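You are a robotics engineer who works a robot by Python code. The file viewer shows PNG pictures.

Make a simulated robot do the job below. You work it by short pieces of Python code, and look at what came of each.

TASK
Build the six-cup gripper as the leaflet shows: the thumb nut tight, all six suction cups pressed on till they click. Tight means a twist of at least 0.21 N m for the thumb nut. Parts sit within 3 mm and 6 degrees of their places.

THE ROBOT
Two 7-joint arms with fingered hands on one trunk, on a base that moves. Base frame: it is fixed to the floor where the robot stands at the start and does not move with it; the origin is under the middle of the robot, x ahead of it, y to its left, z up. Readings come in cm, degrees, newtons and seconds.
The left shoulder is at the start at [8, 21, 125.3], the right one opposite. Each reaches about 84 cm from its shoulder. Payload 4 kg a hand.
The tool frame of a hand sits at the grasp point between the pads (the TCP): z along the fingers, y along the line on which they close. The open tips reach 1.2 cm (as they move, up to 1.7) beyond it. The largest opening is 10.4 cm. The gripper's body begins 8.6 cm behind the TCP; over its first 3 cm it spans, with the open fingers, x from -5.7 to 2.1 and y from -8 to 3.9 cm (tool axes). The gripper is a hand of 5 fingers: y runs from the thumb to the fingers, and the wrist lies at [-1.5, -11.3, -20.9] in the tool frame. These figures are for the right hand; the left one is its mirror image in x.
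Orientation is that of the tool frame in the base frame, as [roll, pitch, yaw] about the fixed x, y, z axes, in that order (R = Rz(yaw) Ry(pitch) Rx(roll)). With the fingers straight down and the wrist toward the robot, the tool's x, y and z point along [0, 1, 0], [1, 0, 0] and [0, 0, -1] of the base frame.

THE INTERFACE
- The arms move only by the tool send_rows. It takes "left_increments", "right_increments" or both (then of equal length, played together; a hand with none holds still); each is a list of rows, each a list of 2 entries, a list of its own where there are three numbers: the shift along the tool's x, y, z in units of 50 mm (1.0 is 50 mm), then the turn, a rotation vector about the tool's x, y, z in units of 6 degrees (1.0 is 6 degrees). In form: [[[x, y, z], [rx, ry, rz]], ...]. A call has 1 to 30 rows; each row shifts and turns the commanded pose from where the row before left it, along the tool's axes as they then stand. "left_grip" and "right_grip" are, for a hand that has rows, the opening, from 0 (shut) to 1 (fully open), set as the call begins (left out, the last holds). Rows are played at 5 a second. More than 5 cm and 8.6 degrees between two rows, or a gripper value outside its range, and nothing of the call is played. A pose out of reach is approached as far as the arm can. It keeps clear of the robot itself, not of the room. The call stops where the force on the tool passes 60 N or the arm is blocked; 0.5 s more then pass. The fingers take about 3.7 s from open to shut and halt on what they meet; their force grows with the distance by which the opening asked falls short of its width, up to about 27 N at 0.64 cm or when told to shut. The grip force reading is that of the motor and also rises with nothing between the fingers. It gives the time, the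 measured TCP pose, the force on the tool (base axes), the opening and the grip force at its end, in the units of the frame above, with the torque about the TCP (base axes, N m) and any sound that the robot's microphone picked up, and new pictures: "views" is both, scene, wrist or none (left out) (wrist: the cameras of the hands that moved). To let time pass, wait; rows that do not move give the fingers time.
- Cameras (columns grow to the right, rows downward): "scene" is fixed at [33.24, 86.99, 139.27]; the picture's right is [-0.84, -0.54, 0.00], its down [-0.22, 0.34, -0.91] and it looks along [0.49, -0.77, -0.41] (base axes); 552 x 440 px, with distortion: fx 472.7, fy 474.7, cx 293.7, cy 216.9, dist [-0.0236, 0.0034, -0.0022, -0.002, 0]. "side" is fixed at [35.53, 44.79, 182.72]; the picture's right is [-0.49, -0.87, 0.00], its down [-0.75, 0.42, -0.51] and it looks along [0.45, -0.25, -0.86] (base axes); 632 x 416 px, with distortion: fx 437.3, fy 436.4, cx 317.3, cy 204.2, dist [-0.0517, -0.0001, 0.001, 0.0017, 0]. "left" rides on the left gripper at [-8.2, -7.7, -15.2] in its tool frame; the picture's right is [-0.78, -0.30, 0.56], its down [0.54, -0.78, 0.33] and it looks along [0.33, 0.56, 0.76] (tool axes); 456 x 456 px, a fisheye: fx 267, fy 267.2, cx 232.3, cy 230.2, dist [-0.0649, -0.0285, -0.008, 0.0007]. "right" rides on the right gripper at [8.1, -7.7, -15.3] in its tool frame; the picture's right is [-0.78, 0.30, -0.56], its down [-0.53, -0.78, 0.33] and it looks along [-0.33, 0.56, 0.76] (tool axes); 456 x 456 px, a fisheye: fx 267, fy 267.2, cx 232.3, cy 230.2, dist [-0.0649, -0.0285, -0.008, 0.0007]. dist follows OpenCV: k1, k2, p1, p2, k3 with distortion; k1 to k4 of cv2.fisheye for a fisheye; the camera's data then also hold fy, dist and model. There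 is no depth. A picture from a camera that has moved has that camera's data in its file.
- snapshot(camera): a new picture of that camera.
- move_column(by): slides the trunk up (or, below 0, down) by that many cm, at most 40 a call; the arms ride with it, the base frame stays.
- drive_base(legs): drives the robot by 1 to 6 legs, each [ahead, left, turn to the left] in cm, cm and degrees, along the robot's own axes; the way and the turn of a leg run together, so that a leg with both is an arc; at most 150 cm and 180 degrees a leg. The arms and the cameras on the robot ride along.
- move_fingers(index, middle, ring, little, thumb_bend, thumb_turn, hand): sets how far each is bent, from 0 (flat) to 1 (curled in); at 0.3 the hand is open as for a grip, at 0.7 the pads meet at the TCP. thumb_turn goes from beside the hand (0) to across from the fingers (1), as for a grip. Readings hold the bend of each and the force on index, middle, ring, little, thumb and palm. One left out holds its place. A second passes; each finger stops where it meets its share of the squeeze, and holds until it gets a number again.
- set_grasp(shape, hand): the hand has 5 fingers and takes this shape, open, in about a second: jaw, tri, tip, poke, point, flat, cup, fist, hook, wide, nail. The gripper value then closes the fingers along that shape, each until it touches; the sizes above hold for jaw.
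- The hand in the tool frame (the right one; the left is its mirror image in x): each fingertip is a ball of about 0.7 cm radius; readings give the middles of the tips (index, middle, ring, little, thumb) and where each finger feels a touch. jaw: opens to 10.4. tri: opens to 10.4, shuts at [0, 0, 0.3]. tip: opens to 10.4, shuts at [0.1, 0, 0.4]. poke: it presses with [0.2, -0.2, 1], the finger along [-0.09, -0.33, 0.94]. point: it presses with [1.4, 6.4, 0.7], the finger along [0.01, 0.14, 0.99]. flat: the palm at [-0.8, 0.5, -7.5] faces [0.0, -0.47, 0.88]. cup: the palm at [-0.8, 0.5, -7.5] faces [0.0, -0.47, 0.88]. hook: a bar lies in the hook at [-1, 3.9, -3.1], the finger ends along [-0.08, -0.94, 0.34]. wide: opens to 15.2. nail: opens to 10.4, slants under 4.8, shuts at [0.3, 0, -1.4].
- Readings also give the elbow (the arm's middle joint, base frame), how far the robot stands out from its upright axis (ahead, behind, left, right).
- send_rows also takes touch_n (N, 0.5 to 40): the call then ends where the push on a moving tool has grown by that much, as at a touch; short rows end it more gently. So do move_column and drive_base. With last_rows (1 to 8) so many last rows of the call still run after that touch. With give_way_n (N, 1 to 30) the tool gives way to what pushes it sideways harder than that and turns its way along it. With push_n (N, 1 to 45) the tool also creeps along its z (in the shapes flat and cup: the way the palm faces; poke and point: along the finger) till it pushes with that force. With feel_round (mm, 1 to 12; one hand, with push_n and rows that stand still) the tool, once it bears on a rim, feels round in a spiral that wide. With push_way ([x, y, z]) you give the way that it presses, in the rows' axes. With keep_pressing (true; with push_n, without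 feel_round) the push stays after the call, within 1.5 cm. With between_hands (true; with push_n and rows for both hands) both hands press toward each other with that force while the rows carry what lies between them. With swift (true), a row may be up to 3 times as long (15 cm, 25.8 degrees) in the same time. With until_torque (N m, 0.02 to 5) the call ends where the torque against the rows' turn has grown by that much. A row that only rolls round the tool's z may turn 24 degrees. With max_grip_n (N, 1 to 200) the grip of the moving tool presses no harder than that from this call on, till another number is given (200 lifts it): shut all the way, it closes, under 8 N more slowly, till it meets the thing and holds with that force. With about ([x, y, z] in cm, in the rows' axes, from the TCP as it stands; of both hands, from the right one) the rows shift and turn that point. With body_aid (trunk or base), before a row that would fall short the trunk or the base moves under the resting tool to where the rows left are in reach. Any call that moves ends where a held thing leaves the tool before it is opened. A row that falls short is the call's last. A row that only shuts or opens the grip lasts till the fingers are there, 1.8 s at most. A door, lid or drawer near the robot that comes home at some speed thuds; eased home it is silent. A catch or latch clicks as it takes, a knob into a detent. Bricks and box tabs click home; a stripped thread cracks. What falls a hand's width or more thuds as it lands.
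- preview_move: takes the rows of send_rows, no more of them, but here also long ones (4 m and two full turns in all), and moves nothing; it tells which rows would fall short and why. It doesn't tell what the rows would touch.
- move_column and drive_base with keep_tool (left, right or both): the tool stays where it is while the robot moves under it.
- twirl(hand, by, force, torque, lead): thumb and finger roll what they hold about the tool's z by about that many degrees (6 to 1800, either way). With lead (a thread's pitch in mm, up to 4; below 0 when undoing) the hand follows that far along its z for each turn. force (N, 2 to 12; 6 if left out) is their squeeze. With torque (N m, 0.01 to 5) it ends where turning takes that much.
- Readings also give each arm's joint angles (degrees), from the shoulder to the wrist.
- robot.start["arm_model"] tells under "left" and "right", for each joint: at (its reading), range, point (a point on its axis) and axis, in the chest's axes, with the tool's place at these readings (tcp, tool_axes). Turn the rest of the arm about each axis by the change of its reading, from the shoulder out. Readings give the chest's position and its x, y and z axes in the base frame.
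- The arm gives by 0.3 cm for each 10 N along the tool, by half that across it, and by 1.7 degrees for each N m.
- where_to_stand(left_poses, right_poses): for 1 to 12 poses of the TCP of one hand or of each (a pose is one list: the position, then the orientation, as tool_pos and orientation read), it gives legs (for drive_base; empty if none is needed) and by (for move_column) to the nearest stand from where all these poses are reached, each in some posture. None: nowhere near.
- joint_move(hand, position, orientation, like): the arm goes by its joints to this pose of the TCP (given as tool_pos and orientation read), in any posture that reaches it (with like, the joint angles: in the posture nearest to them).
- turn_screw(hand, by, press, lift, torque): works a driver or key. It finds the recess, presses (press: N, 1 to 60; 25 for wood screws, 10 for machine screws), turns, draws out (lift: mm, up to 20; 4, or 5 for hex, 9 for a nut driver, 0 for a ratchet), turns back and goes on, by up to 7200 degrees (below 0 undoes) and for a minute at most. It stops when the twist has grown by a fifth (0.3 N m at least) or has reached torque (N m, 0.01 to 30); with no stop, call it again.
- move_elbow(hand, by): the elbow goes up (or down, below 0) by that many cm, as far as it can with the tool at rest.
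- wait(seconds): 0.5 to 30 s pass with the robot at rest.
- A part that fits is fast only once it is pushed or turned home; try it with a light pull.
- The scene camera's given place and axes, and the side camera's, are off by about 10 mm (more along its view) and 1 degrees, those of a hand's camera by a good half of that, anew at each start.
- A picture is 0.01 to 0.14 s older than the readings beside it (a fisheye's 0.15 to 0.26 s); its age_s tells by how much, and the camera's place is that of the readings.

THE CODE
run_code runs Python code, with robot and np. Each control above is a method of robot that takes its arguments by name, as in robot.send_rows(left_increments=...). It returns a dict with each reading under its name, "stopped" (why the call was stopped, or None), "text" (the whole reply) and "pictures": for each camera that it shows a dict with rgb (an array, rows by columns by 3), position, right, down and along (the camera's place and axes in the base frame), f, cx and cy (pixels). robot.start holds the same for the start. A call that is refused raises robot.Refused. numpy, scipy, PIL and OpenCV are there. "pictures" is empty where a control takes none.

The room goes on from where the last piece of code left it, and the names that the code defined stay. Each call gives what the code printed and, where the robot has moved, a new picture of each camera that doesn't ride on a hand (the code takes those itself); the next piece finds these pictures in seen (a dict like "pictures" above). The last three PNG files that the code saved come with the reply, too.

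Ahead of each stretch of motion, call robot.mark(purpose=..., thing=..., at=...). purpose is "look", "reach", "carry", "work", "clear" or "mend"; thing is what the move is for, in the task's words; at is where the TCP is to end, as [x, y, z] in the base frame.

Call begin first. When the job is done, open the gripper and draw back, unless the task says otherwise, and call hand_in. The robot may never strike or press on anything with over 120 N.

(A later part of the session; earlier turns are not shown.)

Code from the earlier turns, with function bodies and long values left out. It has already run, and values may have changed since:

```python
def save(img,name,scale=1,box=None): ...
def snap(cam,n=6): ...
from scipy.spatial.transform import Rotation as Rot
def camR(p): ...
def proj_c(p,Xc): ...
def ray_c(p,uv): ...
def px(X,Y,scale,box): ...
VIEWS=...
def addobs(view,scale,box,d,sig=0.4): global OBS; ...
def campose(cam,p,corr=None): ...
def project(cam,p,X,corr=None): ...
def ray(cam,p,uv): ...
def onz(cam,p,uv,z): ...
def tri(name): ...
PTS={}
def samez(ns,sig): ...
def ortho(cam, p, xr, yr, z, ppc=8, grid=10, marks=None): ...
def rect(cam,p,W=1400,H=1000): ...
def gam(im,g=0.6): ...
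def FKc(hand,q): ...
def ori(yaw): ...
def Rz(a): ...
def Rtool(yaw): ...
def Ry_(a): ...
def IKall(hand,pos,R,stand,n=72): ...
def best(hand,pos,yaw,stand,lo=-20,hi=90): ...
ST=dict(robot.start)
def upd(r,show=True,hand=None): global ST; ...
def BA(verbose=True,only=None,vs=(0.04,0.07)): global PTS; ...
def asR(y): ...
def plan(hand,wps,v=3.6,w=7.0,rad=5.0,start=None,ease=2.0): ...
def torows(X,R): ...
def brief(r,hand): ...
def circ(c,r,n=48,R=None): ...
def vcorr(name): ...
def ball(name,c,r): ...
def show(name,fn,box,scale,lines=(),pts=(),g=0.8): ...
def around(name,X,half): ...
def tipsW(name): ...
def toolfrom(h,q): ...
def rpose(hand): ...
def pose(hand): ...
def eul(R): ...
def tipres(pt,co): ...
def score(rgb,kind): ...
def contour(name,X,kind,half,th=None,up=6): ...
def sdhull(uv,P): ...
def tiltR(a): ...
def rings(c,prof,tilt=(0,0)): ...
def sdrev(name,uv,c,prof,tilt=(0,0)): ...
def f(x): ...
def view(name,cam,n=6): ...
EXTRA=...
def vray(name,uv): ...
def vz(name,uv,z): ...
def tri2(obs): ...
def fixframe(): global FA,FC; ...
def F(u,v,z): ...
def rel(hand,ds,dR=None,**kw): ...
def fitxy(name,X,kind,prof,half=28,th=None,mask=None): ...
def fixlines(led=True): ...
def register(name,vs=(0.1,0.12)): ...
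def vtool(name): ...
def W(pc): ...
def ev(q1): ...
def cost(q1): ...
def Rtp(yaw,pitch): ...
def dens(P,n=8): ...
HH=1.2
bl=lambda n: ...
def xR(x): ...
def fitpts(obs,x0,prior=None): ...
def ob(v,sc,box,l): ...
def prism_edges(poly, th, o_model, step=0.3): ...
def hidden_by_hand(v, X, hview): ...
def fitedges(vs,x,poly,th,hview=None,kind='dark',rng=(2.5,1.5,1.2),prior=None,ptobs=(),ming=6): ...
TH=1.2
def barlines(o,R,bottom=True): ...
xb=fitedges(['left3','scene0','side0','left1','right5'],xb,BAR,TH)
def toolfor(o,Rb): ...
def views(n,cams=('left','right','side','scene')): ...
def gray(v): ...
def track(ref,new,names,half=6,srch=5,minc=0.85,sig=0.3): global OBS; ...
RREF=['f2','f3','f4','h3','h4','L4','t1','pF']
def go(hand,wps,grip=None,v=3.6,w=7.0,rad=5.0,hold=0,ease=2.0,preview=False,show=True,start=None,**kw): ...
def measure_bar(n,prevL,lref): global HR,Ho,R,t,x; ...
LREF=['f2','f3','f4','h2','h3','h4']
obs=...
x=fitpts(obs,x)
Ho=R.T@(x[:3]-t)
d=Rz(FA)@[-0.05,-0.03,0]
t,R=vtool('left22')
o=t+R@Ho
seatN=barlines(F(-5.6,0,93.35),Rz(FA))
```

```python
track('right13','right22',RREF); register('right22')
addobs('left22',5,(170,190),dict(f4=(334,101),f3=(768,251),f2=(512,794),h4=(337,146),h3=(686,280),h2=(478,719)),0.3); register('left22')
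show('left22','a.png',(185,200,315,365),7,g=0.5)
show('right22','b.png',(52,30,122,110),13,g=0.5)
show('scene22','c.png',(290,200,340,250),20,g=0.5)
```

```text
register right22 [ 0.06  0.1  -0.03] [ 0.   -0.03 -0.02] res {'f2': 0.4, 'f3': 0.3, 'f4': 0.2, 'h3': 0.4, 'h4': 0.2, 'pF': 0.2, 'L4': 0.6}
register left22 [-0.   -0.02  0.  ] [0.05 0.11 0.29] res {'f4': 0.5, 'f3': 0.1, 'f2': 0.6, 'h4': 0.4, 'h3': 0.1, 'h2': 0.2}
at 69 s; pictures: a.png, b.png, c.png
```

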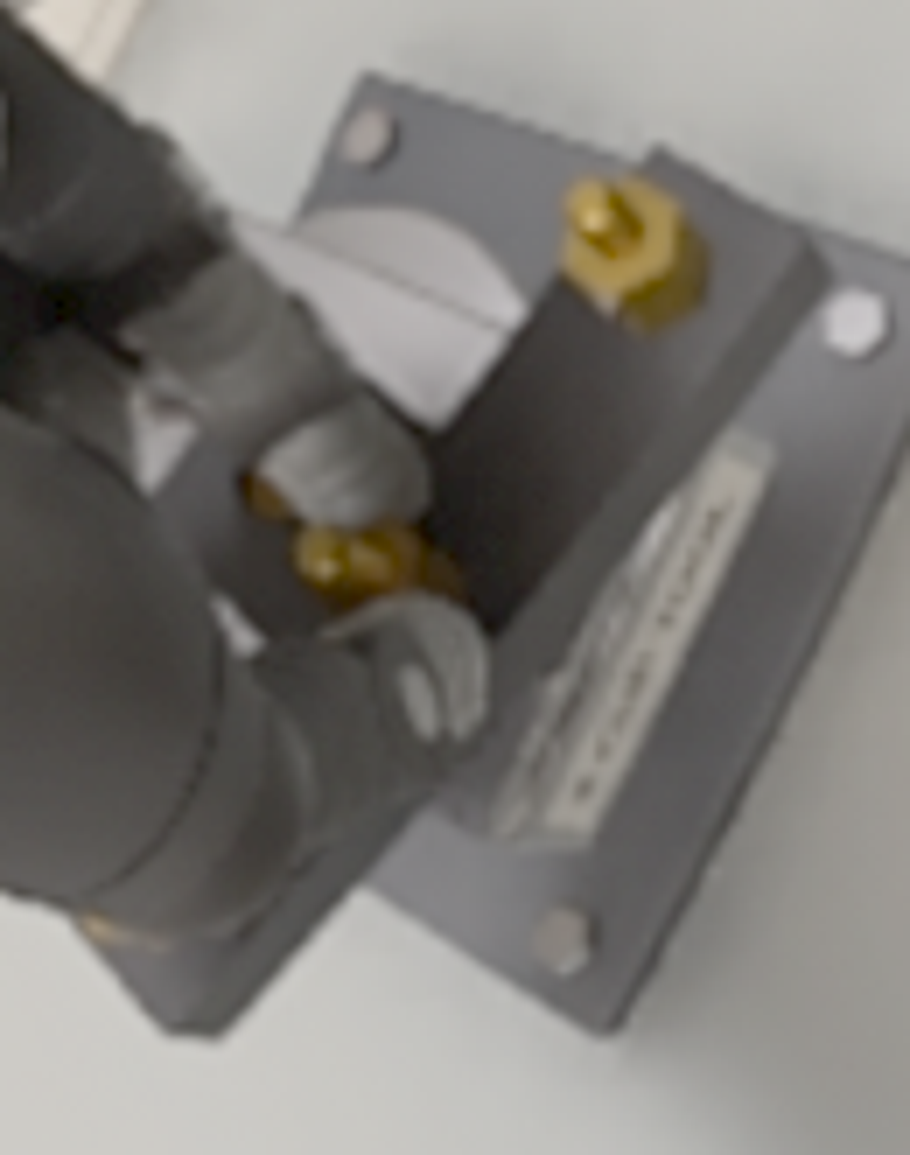

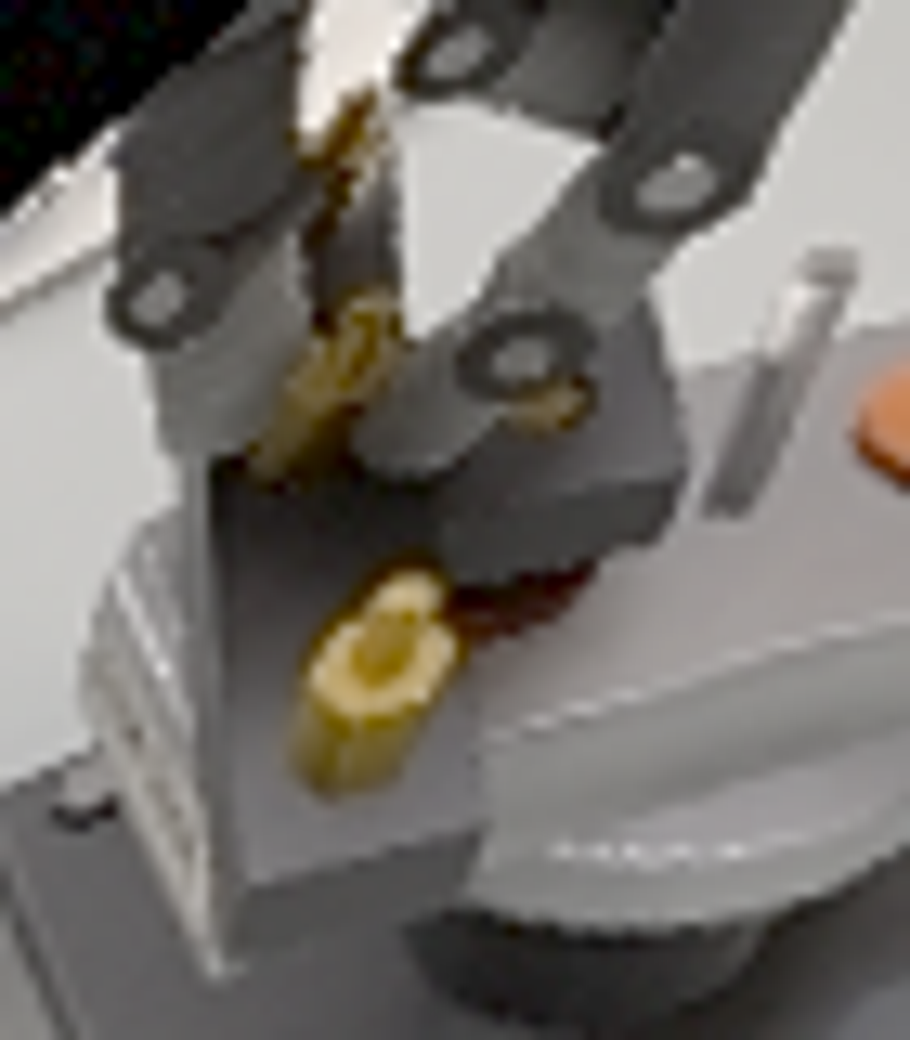

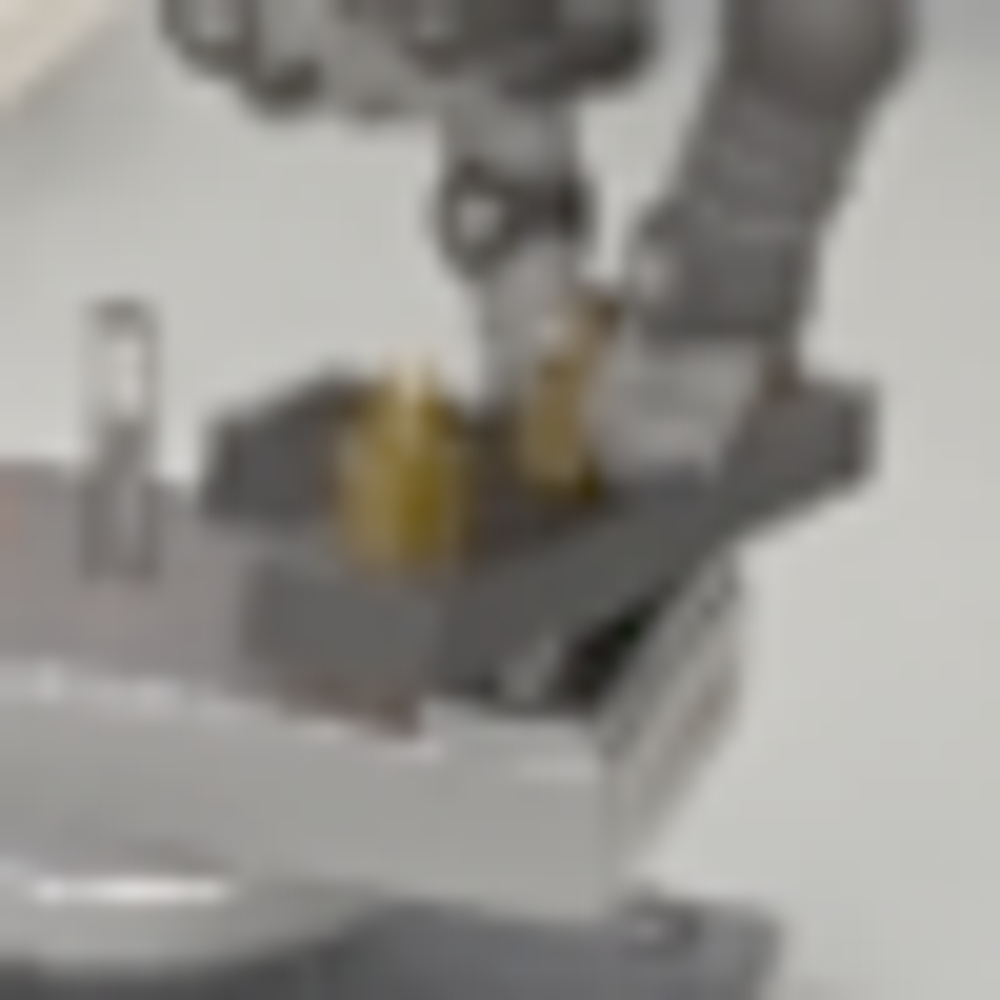

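```python
obs=ob('left22',7,(185,200),[((1.1,-5.7,0),(656,141)),((-1.1,-5.7,0),(805,229)),((-1.1,-5.7,-TH),(832,272)),((-1.1,5.7,0),(167,1033)),((-1.1,5.7,-TH),(222,1039)),((1.1,-1.5,0),(436,432)),((0,-4.4,HH),(622,237))])+\
 ob('right22',13,(52,30),[((1.1,-5.7,0),(485,830)),((-1.1,-5.7,0),(242,886)),((-1.1,-5.7,-TH),(222,962)),((3.9,-1.5,0),(688,474)),((3.9,-1.5,-TH),(655,540)),((0,-4.4,HH),(381,660))])+\
 ob('scene22',20,(290,200),[((3.9,1.5,-TH),(198,515)),((3.9,1.5,0),(210,418)),((3.9,-1.5,0),(335,364)),((-1.1,-5.7,-TH),(868,478)),((-1.1,-5.7,0),(880,385)),((1.1,5.7,-TH),(238,655))])
x=fitpts(obs,np.r_[F(-5.6,.5,94.3),8,0,0]); t,R=vtool('left22'); print(Rz(-FA)@(t-FC),eul(R),R.T@(x[:3]-t))
print('in fixture',Rz(-FA)@(x[:3]-FC),'grip pt',Rz(-FA)@(x[:3]+xR(x)@[0,0,1.0]-FC),'hole',Rz(-FA)@(x[:3]+xR(x)@[2.6,0,-TH]-FC),Rz(-FA)@(x[:3]+xR(x)@[2.6,0,0]-FC),'pinhole',Rz(-FA)@(x[:3]+xR(x)@[0,2.2,-TH]-FC))
t21,R21=vtool('left21'); print(Rz(-FA)@(t21-FC))
```

```text
pts fit [81.44  0.85 94.31  9.11 -0.68  2.93] res [0.8 0.3 0.4 0.7 0.6 0.5 0.6 0.9 1.3 0.9 0.9 0.3 0.1 0.4 0.3 0.2 0.3 0.1 0.4]
[-5.64  0.06 95.64] [-179.76   -3.05   65.47] [ 0.18 -0.09  1.35]
in fixture [-5.57  0.31 94.31] grip pt [-5.61  0.16 95.29] hole [-2.96  0.05 93.15] [-3.   -0.13 94.34] pinhole [-5.16  2.64 93.47]
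[-5.43 -0.06 97.28]
at 69 s; pictures: none, as the robot has not moved
```

```python
robot.mark(purpose='mend',thing='first black cup bar',at=F(-5.6,0,94.7).round(1).tolist())
gp=x[:3]+xR(x)@[0,0,1.0]; gh=R.T@(gp-t)
Rg=Rz(5)@Rot.from_rotvec(np.radians(-6)*(Rz(FA)@[1,0,0])).as_matrix()@R
tg=F(-5.6,-0.08,95.62)-Rg@gh
go('left',[(tg,Rg)],start=(t,R),v=0.2,w=2,ease=1,touch_n=6)
def look(n,prev,lref=None,boxes=((185,200,345,375),(52,30,122,110),(290,200,340,250))):
    views(n); track('right13','right'+n,RREF); register('right'+n); track(prev,'left'+n,lref or LREF); register('left'+n)
    show('left'+n,'a.png',boxes[0],6,g=0.5); show('right'+n,'b.png',boxes[1],13,g=0.5); show('scene'+n,'c.png',boxes[2],20,g=0.5)
look('23','left22')
```

```text
time: 70.0
left_tool_pos: [81.49, 0.36, 96.12]
left_orientation: [176.5, 1.8, 70.2]
left_contact_force: [0.7, 1.0, -1.4]
left_wrist_torque: [-0.02, 0.0, -0.02]
left_width: 1.05
left_grasp_force: 13.9
left_finger forces: [12.6, 0.0, 0.0, 0.1, 12.5, 0.1]
left_touch: [[0.01, 0.74, 0.38], -, -, -, [0.02, -0.72, 0.31]]
left_joint angles: [-63.6, 33.4, 27.2, 91.7, -23.6, -80.7, 11.2]
left joints allow a turn about the tool's z of: [160.0, -140.0]
index [-0.03  1.04  0.35] thumb [-0.09 -1.19  0.14] mid [-0.06 -0.07  0.24]
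left23 tool [81.53  0.32 96.14] [176.47   1.8   70.32]
right23 tool [ 85.69 -28.32  97.95] [180.     0.08 124.97]
register right23 [ 0.04  0.04 -0.  ] [ 0.02 -0.03 -0.03] res {'f2': 0.4, 'f3': 0.3, 'f4': 0.2, 'h4': 0.2, 'pF': 0.1, 'L4': 0.6}
register left23 [-0.05  0.17 -0.07] [-0.12  0.07  0.24] res {'f4': 0.3, 'f3': 0.2, 'f2': 0.9, 'h4': 0.5, 'h3': 0.1, 'h2': 0.6}
at 70 s; pictures: scene, side, a.png, b.png, c.png
```

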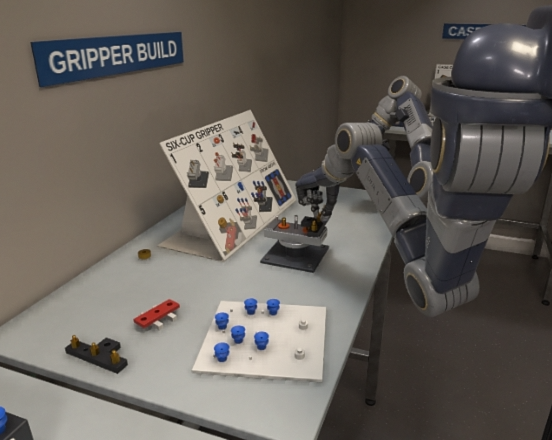

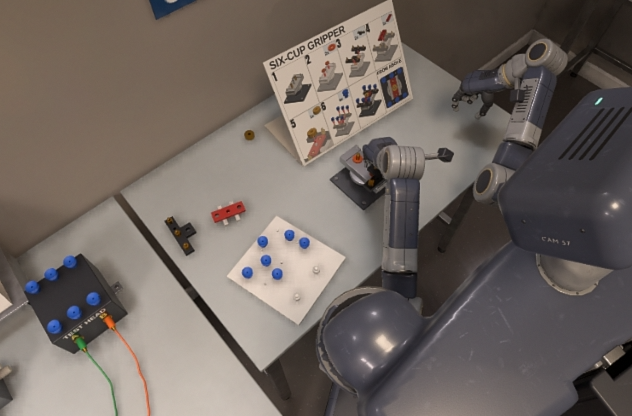

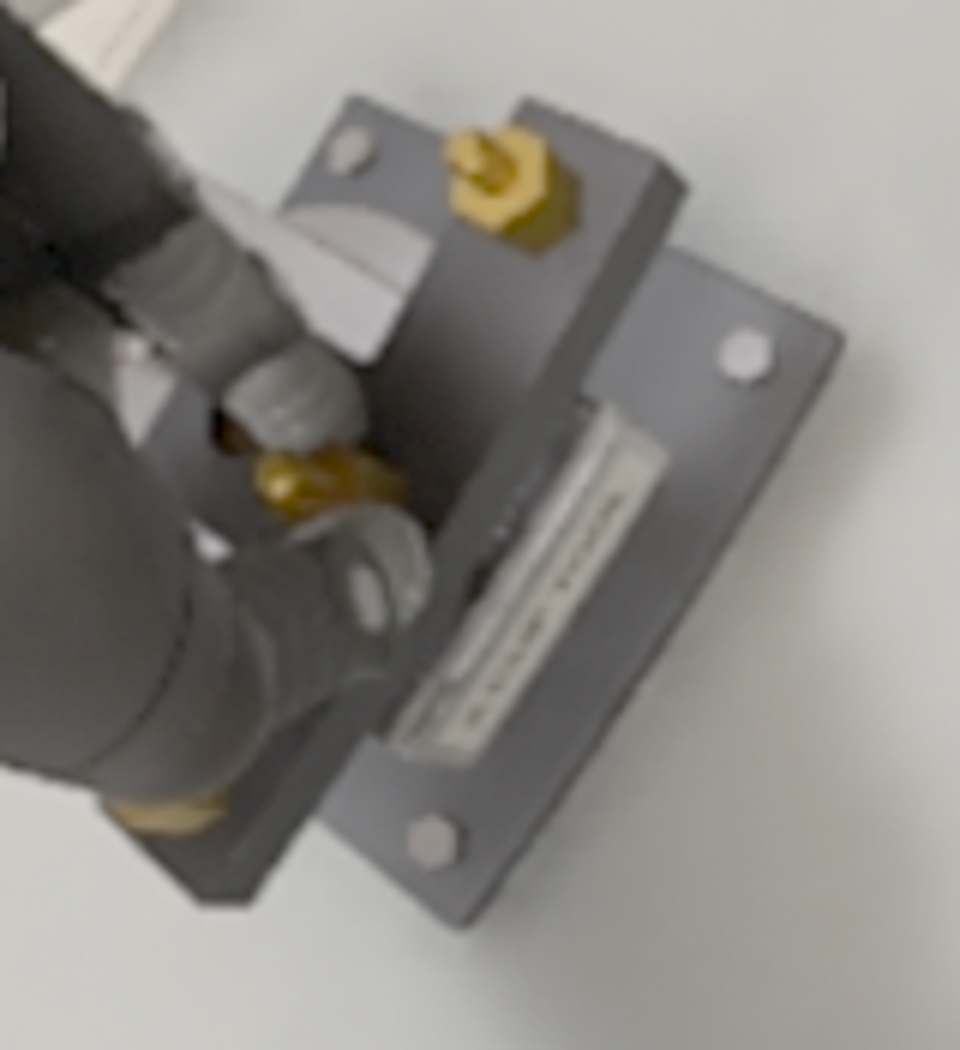

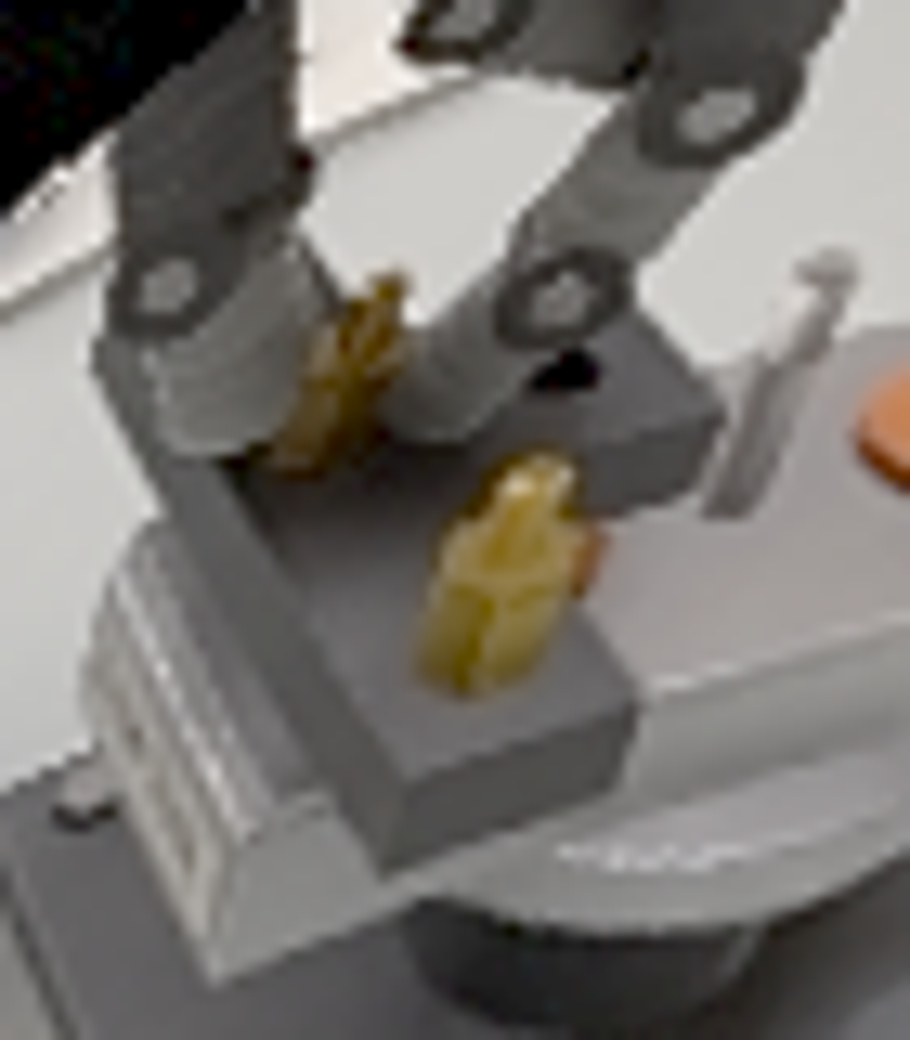

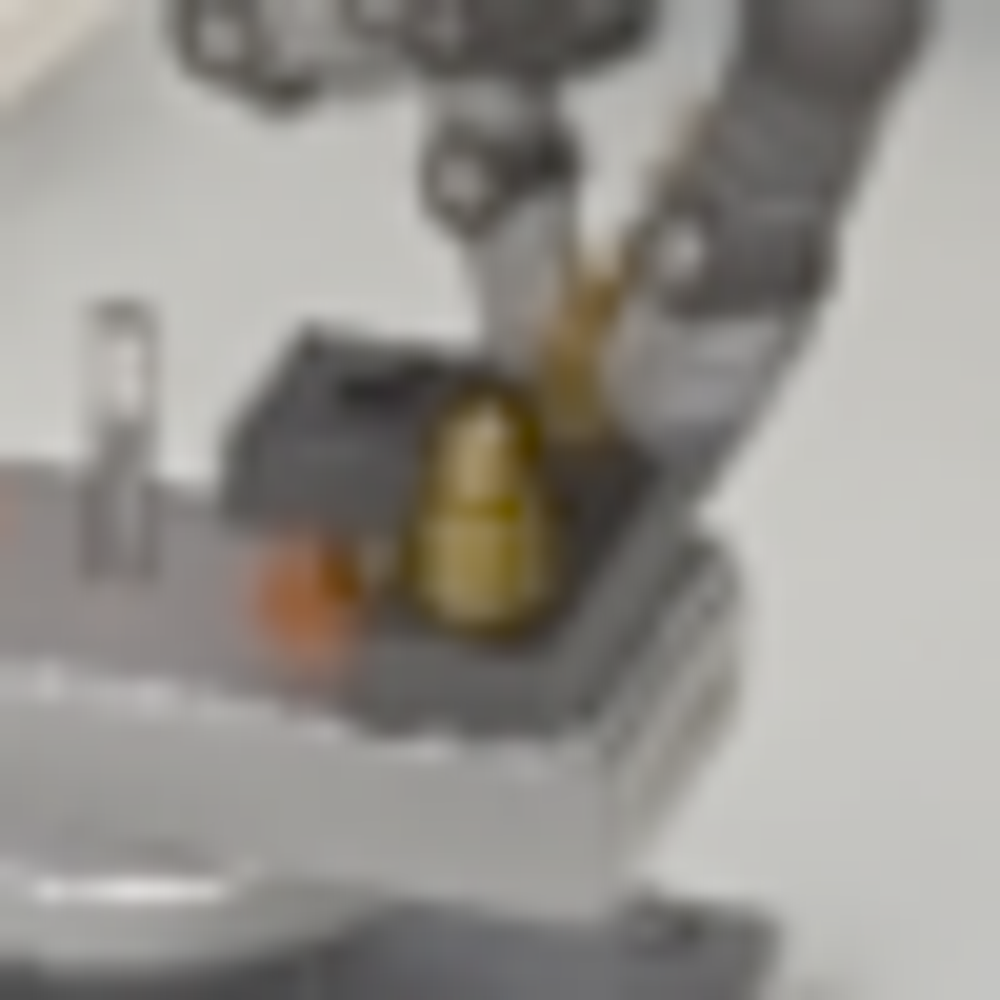

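```python
def report(n):
    global t,R
    t,R=vtool('left'+n); f_=lambda m:Rz(-FA)@(x[:3]+xR(x)@np.array(m)-FC)
    print('tool',Rz(-FA)@(t-FC),eul(R),'in hand',R.T@(x[:3]-t))
    print('origin',f_([0,0,0]),'rpy',x[3],x[4],x[5]-FA,'grip',f_([0,0,1]),'hole',f_([2.6,0,-TH]),f_([2.6,0,0]),'pinhole',f_([0,2.2,-TH]))
obs=ob('left23',6,(185,200),[((1.1,-5.7,0),(527,94)),((-1.1,-5.7,0),(662,154)),((-1.1,-5.7,-TH),(690,187)),((-1.1,5.7,0),(200,907)),((-1.1,5.7,-TH),(250,905)),((1.1,-1.5,0),(373,364)),((0,-4.4,HH),(498,180))])+\
 ob('right23',13,(52,30),[((1.1,-5.7,0),(639,700)),((1.1,-5.7,-TH),(615,782)),((-1.1,-5.7,0),(410,778)),((-1.1,-5.7,-TH),(385,874)),((3.9,-1.5,0),(726,408)),((3.9,-1.5,-TH),(692,487)),((-1.1,5.7,-TH),(90,362)),((2.6,0,0),(557,372))])+\
 ob('scene23',20,(290,200),[((3.9,1.5,-TH),(220,518)),((3.9,1.5,0),(222,442)),((3.9,-1.5,0),(305,322))])
x=fitpts(obs,np.r_[F(-5.6,0,94.7),0,0,FA]); report('23')
```

```text
pts fit [81.49  0.51 94.63 -0.96 -0.62 13.63] res [0.6 0.9 0.4 1.4 0.9 0.8 1.2 0.6 1.5 0.3 0.3 0.8 0.5 0.4 0.5 0.3 0.7 0.1]
tool [-5.63 -0.03 96.05] [176.68   1.68  70.18] in hand [ 0.05 -0.05  1.42]
origin [-5.6  -0.03 94.63] rpy -0.9608197015343828 -0.6158203128700165 0.9404617870857521 grip [-5.61 -0.02 95.63] hole [-2.99 -0.01 93.46] [-3.    0.01 94.66] pinhole [-5.62  2.15 93.39]
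at 70 s; pictures: none, as the robot has not moved
```

```python
robot.mark(purpose='carry',thing='first black cup bar',at=F(-5.6,0,94.7).round(1).tolist())
rel('left',[0,0,-1.45],v=0.25,ease=1,touch_n=3.5)
look('24','left22'); t,R=vtool('left24'); print(Rz(-FA)@(t-FC))
show('right24','b.png',(42,28,132,118),11,seatN+fixlines(False),g=0.6)
```

```text
time: 71.8
left_tool_pos: [81.63, 0.39, 94.82]
left_orientation: [176.4, 1.7, 70.3]
left_contact_force: [0.0, -0.2, 1.1]
left_wrist_torque: [0.01, 0.02, 0.0]
left_width: 1.04
left_grasp_force: 13.6
left_finger forces: [12.4, 0.1, 0.0, 0.0, 12.1, 0.0]
left_touch: [[0.03, 0.69, 0.44], -, -, -, [0.04, -0.69, 0.33]]
left_joint angles: [-63.7, 32.0, 27.3, 90.8, -23.1, -78.6, 12.0]
left joints allow a turn about the tool's z of: [160.0, -130.0]
index [-0.03  1.04  0.35] thumb [-0.09 -1.19  0.14] mid [-0.06 -0.07  0.24]
left24 tool [81.44  0.48 94.86] [176.46   1.81  70.43]
right24 tool [ 85.67 -28.33  97.95] [179.99   0.08 124.97]
register right24 [0.03 0.05 0.01] [ 0.03 -0.03 -0.02] res {'f2': 0.4, 'f3': 0.3, 'f4': 0.2, 'h4': 0.2, 'pF': 0.1, 'L4': 0.6}
register left24 [ 0.12 -0.03  0.02] [0.08 0.1  0.36] res {'f4': 0.5, 'f3': 0.2, 'f2': 1.1, 'h4': 0.4, 'h2': 0.5}
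[-5.55 -0.14 94.88]
at 72 s; pictures: scene, side, a.png, c.png, b.png
```

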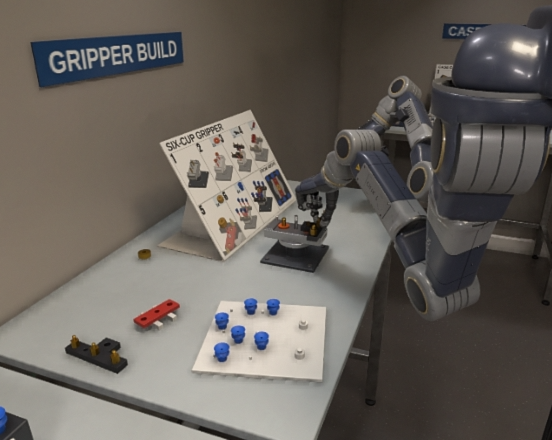

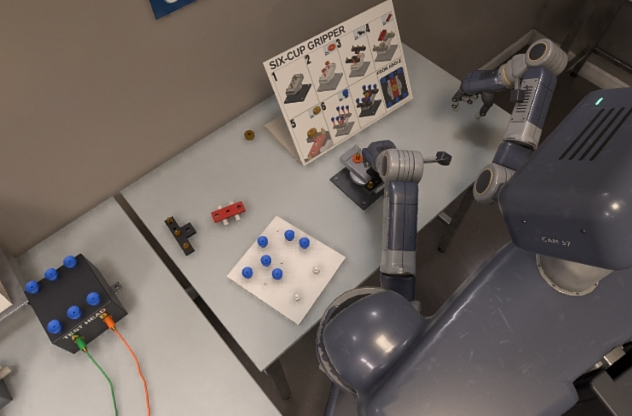

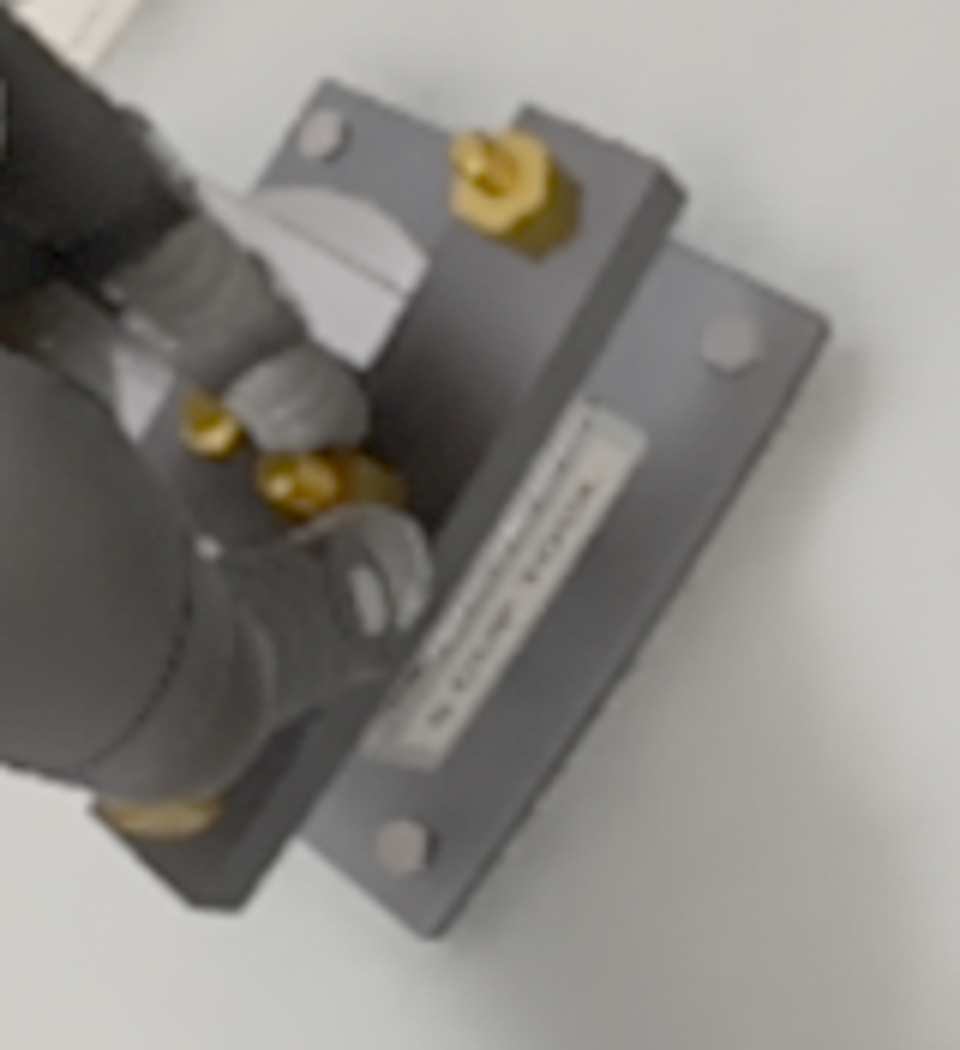

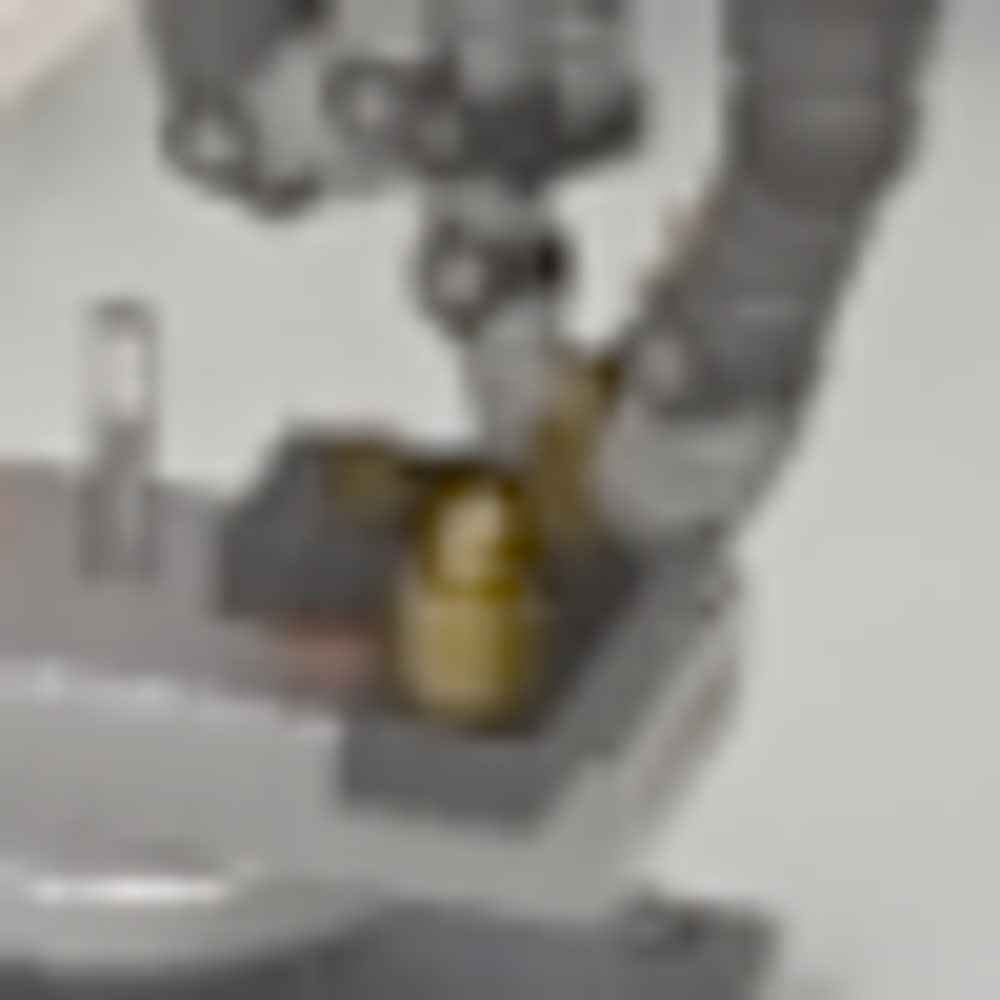

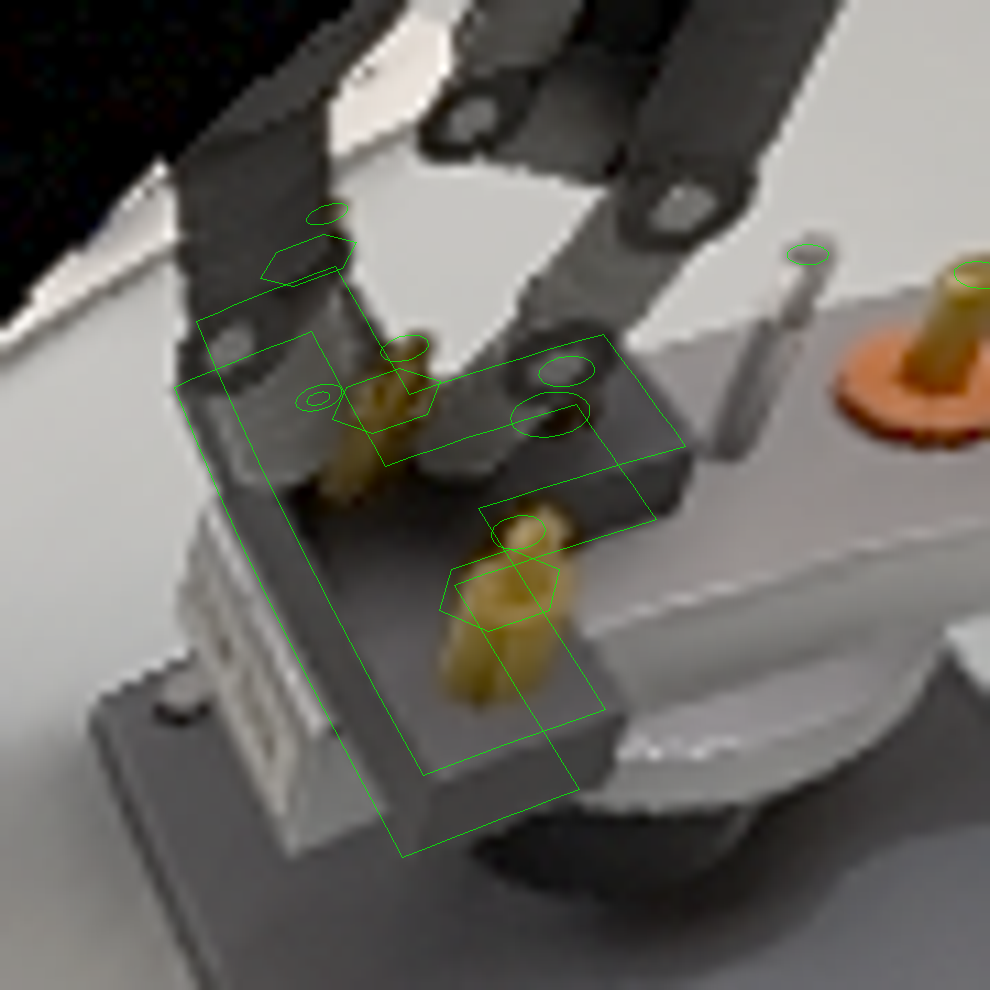

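```python
robot.mark(purpose='clear',thing='first black cup bar',at=[81.5,0.5,100])
go('left',[],grip=0.17,hold=1,show=False); print(ST['left_width'],ST['left_finger forces'])
t,R=pose('left'); oB=xb[:3].copy(); yB=xb[5]; hB=yB+150
robot.mark(purpose='reach',thing='second black cup bar',at=[oB[0].round(1),oB[1].round(1),87.4])
wp=[(t*[1,1,0]+[0,0,102],R),(oB*[1,1,0]+[0,0,98],hB),(oB*[1,1,0]+[0,0,90.3],hB)]
go('left',wp,preview=True,rad=4)
view('right25','right'); track('right13','right25',RREF); register('right25')
show('right25','b.png',(42,28,132,118),11,seatN+fixlines(False),g=0.6)
```

```text
2.0 [0.0, 0.0, 0.1, 0.0, 2.3, 0.1]
21 rows; every row is in reach
right25 tool [ 85.67 -28.33  97.94] [179.99   0.07 124.96]
register right25 [0.03 0.05 0.01] [ 0.03 -0.03 -0.03] res {'f2': 0.5, 'f3': 0.3, 'f4': 0.2, 'h4': 0.2, 'pF': 0.1, 'L4': 0.6}
at 73 s; pictures: scene, side, b.png
```

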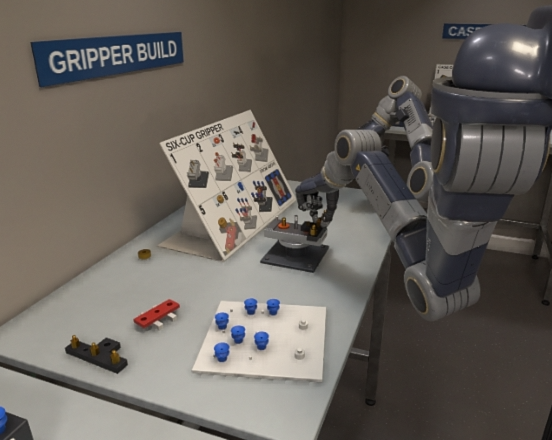

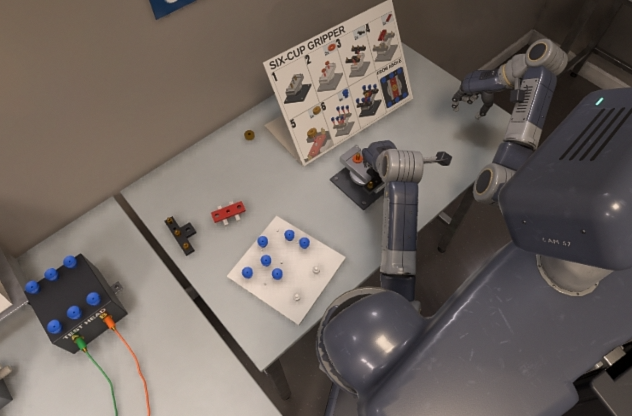

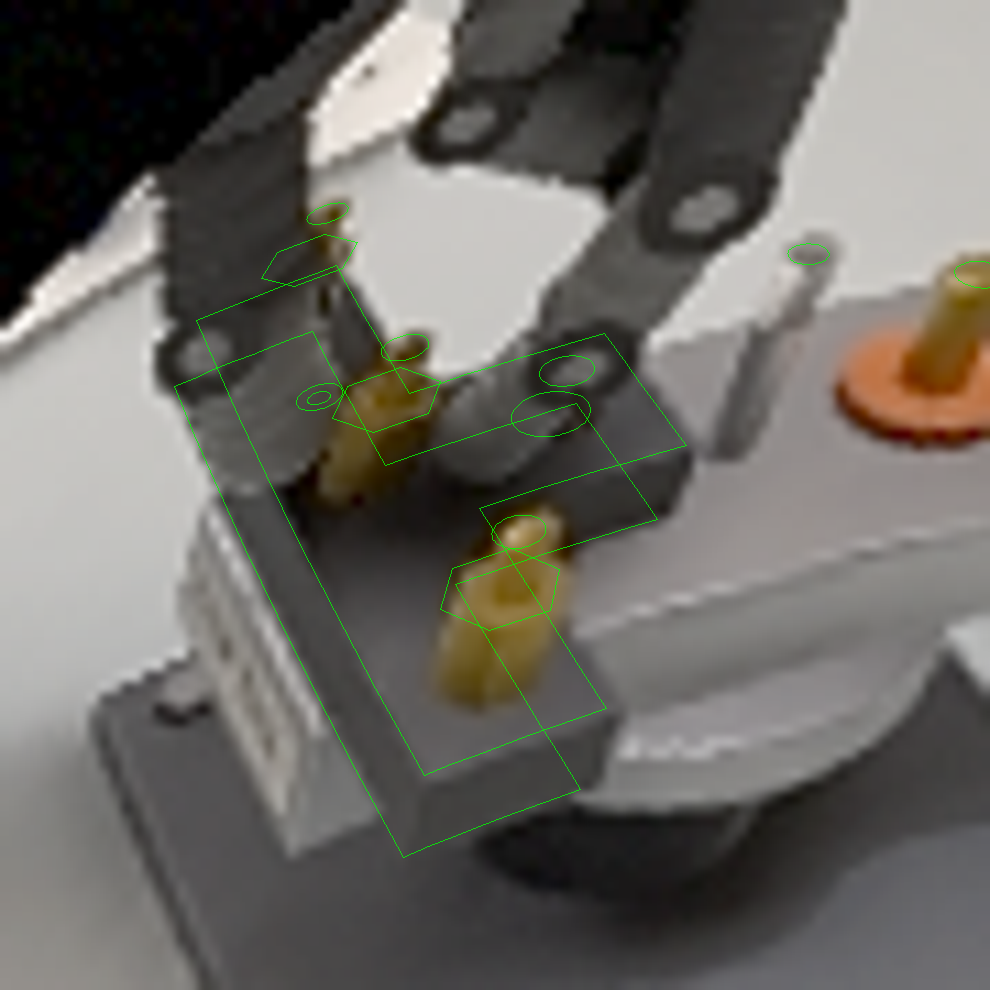

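```python
print(ST.get('left_touch'))
go('left',wp,rad=4,grip=0.24,ease=3)
views('26'); track('right13','right26',RREF); register('right26')
t,R=vtool('left26')
show('left26','a.png',(150,150,400,420),4,barlines(oB,Rz(yB)),[PTS[k] for k in['r1','r2','r3','t4','cB','cF']],g=0.6)
show('right26','b.png',(42,28,132,118),10,seatN+fixlines(False),g=0.6)
```

```text
[None, None, None, None, [0.28, -1.48, 0.99]]
time: 78.4
left_tool_pos: [95.54, 51.04, 90.09]
left_orientation: [179.8, 0.2, 157.7]
left_contact_force: [-0.3, 0.2, -0.7]
left_wrist_torque: [0.0, 0.0, -0.02]
left_width: 2.44
left_grasp_force: 0.0
left_finger forces: [0.0, 0.1, 0.0, 0.0, 0.1, 0.0]
left_joint angles: [-11.7, 48.3, 43.0, 62.4, -55.8, -72.0, 43.6]
left joints allow a turn about the tool's z of: [140.0, -50.0]
index [0.02 2.02 0.39] thumb [ 0.07 -1.97  0.33] mid [0.05 0.03 0.36]
left26 tool [95.51 51.03 90.17] [179.89   0.27 157.76]
right26 tool [ 85.78 -28.15  97.76] [179.98   0.02 125.07]
register right26 [ 0.01 -0.03  0.06] [ 0.03  0.01 -0.  ] res {'f2': 0.2, 'f3': 0.4, 'f4': 0.3, 'h4': 0.1, 'pF': 0.2, 't1': 0.1, 'L4': 0.4}
at 78 s; pictures: scene, side, a.png, b.png
```

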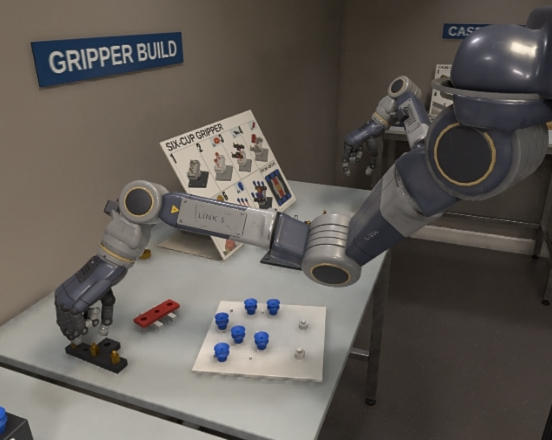

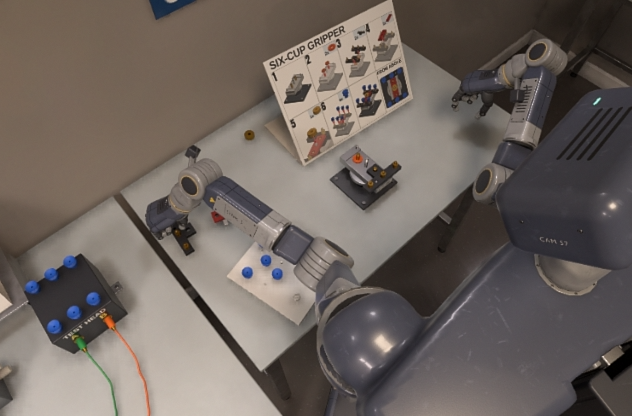

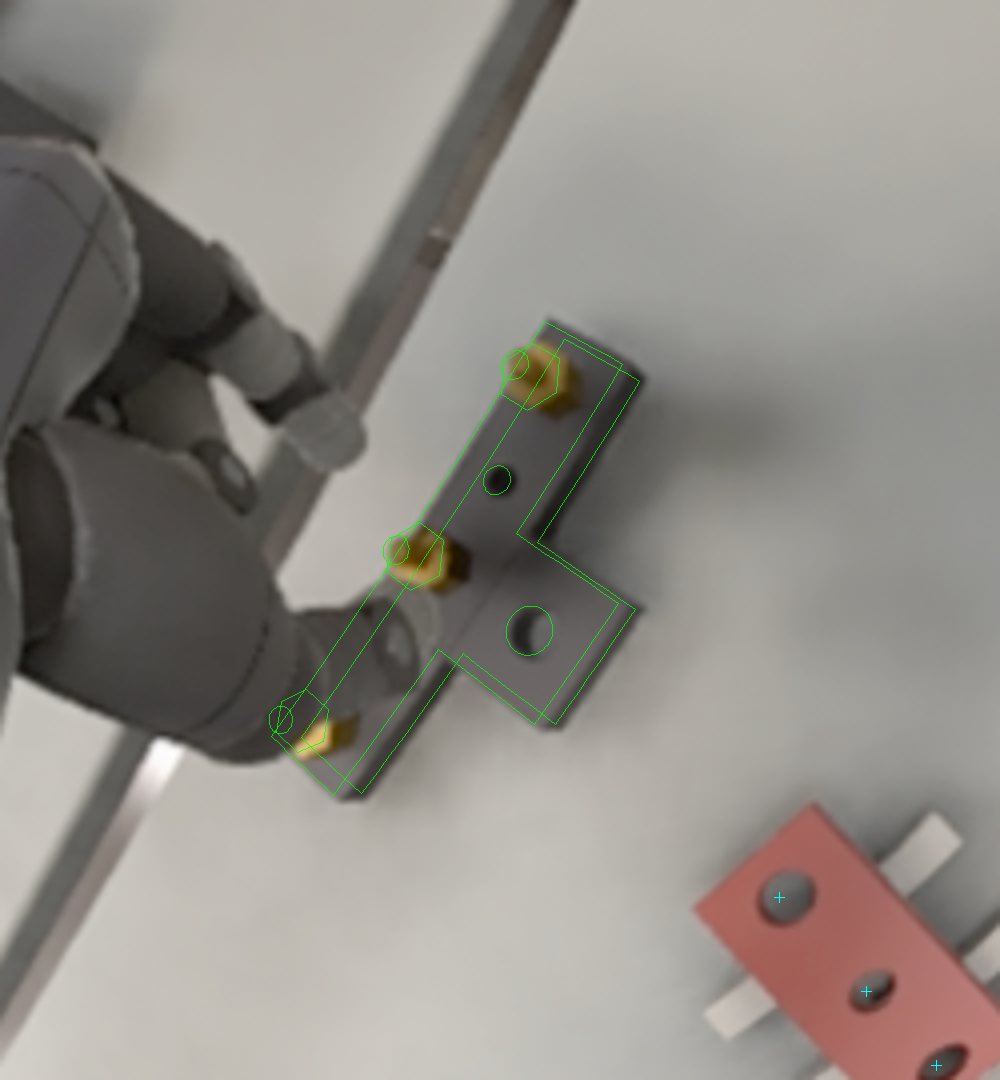

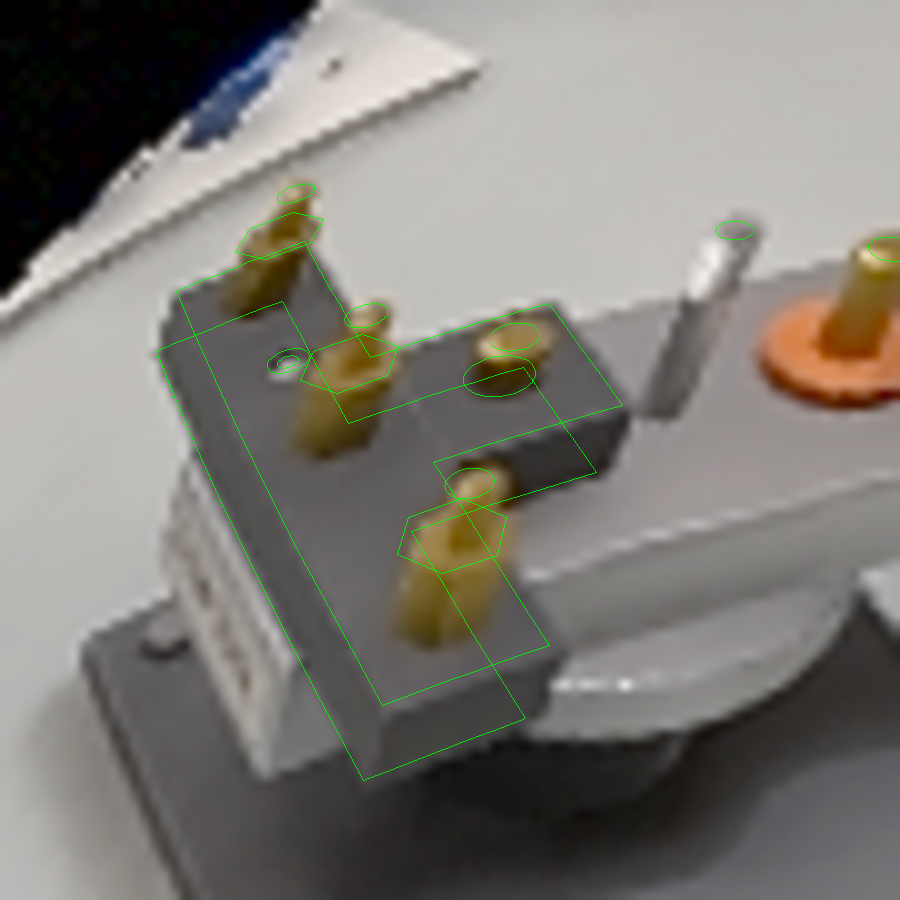

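```python
addobs('left26',4,(150,150),dict(bH=(531,631),bh=(497,481),r3=(787,898),r2=(872,991),r1=(944,1065)),0.4); register('left26')
t,R=vtool('left26'); Rg=Rtool(hB); tg=oB-Rg@[0.02,-0.07,0]
go('left',[(tg*[1,1,0]+[0,0,89.3],Rg),(tg*[1,1,0]+[0,0,87.22],Rg)],start=(t,R),v=0.5,rad=0.4,ease=2,touch_n=2)
go('left',[],grip=0,hold=4,max_grip_n=11)
views('27',('left','scene')); t,R=vtool('left27')
show('left27','a.png',(170,190,330,370),6,barlines(oB,Rz(yB)),g=0.6)
show('scene27','b.png',around('scene27',oB+[0,0,1],40),12,barlines(oB,Rz(yB)),g=0.6)
```

```text
register left26 [-0.08  0.07 -0.11] [0.06 0.05 0.16] res {'bH': 0.4, 'bh': 0.5, 'r3': 0.6, 'r2': 0.0, 'r1': 0.3}
time: 80.3
left_tool_pos: [95.07, 50.96, 87.32]
left_orientation: [180.0, -0.4, 157.5]
left_contact_force: [-0.1, -0.1, 0.6]
left_wrist_torque: [-0.03, 0.03, 0.0]
left_width: 2.44
left_grasp_force: 0.1
left_finger forces: [0.0, 0.0, 0.1, 0.0, 0.8, 0.1]
left_touch: [-, -, -, -, [-0.34, -2.35, 1.23]]
left_joint angles: [-11.5, 46.0, 43.1, 60.4, -55.5, -69.5, 45.9]
left joints allow a turn about the tool's z of: [130.0, -50.0]
index [0.02 2.02 0.39] thumb [ 0.07 -1.97  0.33] mid [0.05 0.03 0.36]
time: 82.3
left_tool_pos: [95.05, 50.99, 87.33]
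left_orientation: [179.9, -0.2, 157.7]
left_contact_force: [-0.2, 0.2, 0.5]
left_mean force: [0.08, 0.21, 0.57]
left_wrist_torque: [-0.01, 0.0, 0.05]
left_width: 0.99
left_grasp_force: 9.3
left_finger forces: [9.8, 0.0, 0.1, 0.0, 7.6, 0.0]
left_touch: [[-0.15, 0.71, 0.48], -, -, -, [-0.16, -0.82, 0.27]]
left_joint angles: [-11.5, 46.0, 43.1, 60.4, -55.6, -69.5, 46.0]
left joints allow a turn about the tool's z of: [130.0, -50.0]
index [-0.1   0.97  0.36] thumb [ 0.   -1.33  0.24] mid [-0.05 -0.18  0.3 ]
left27 tool [95.05 50.82 87.54] [179.97  -0.24 157.77]
at 82 s; pictures: scene, side, a.png, b.png
```

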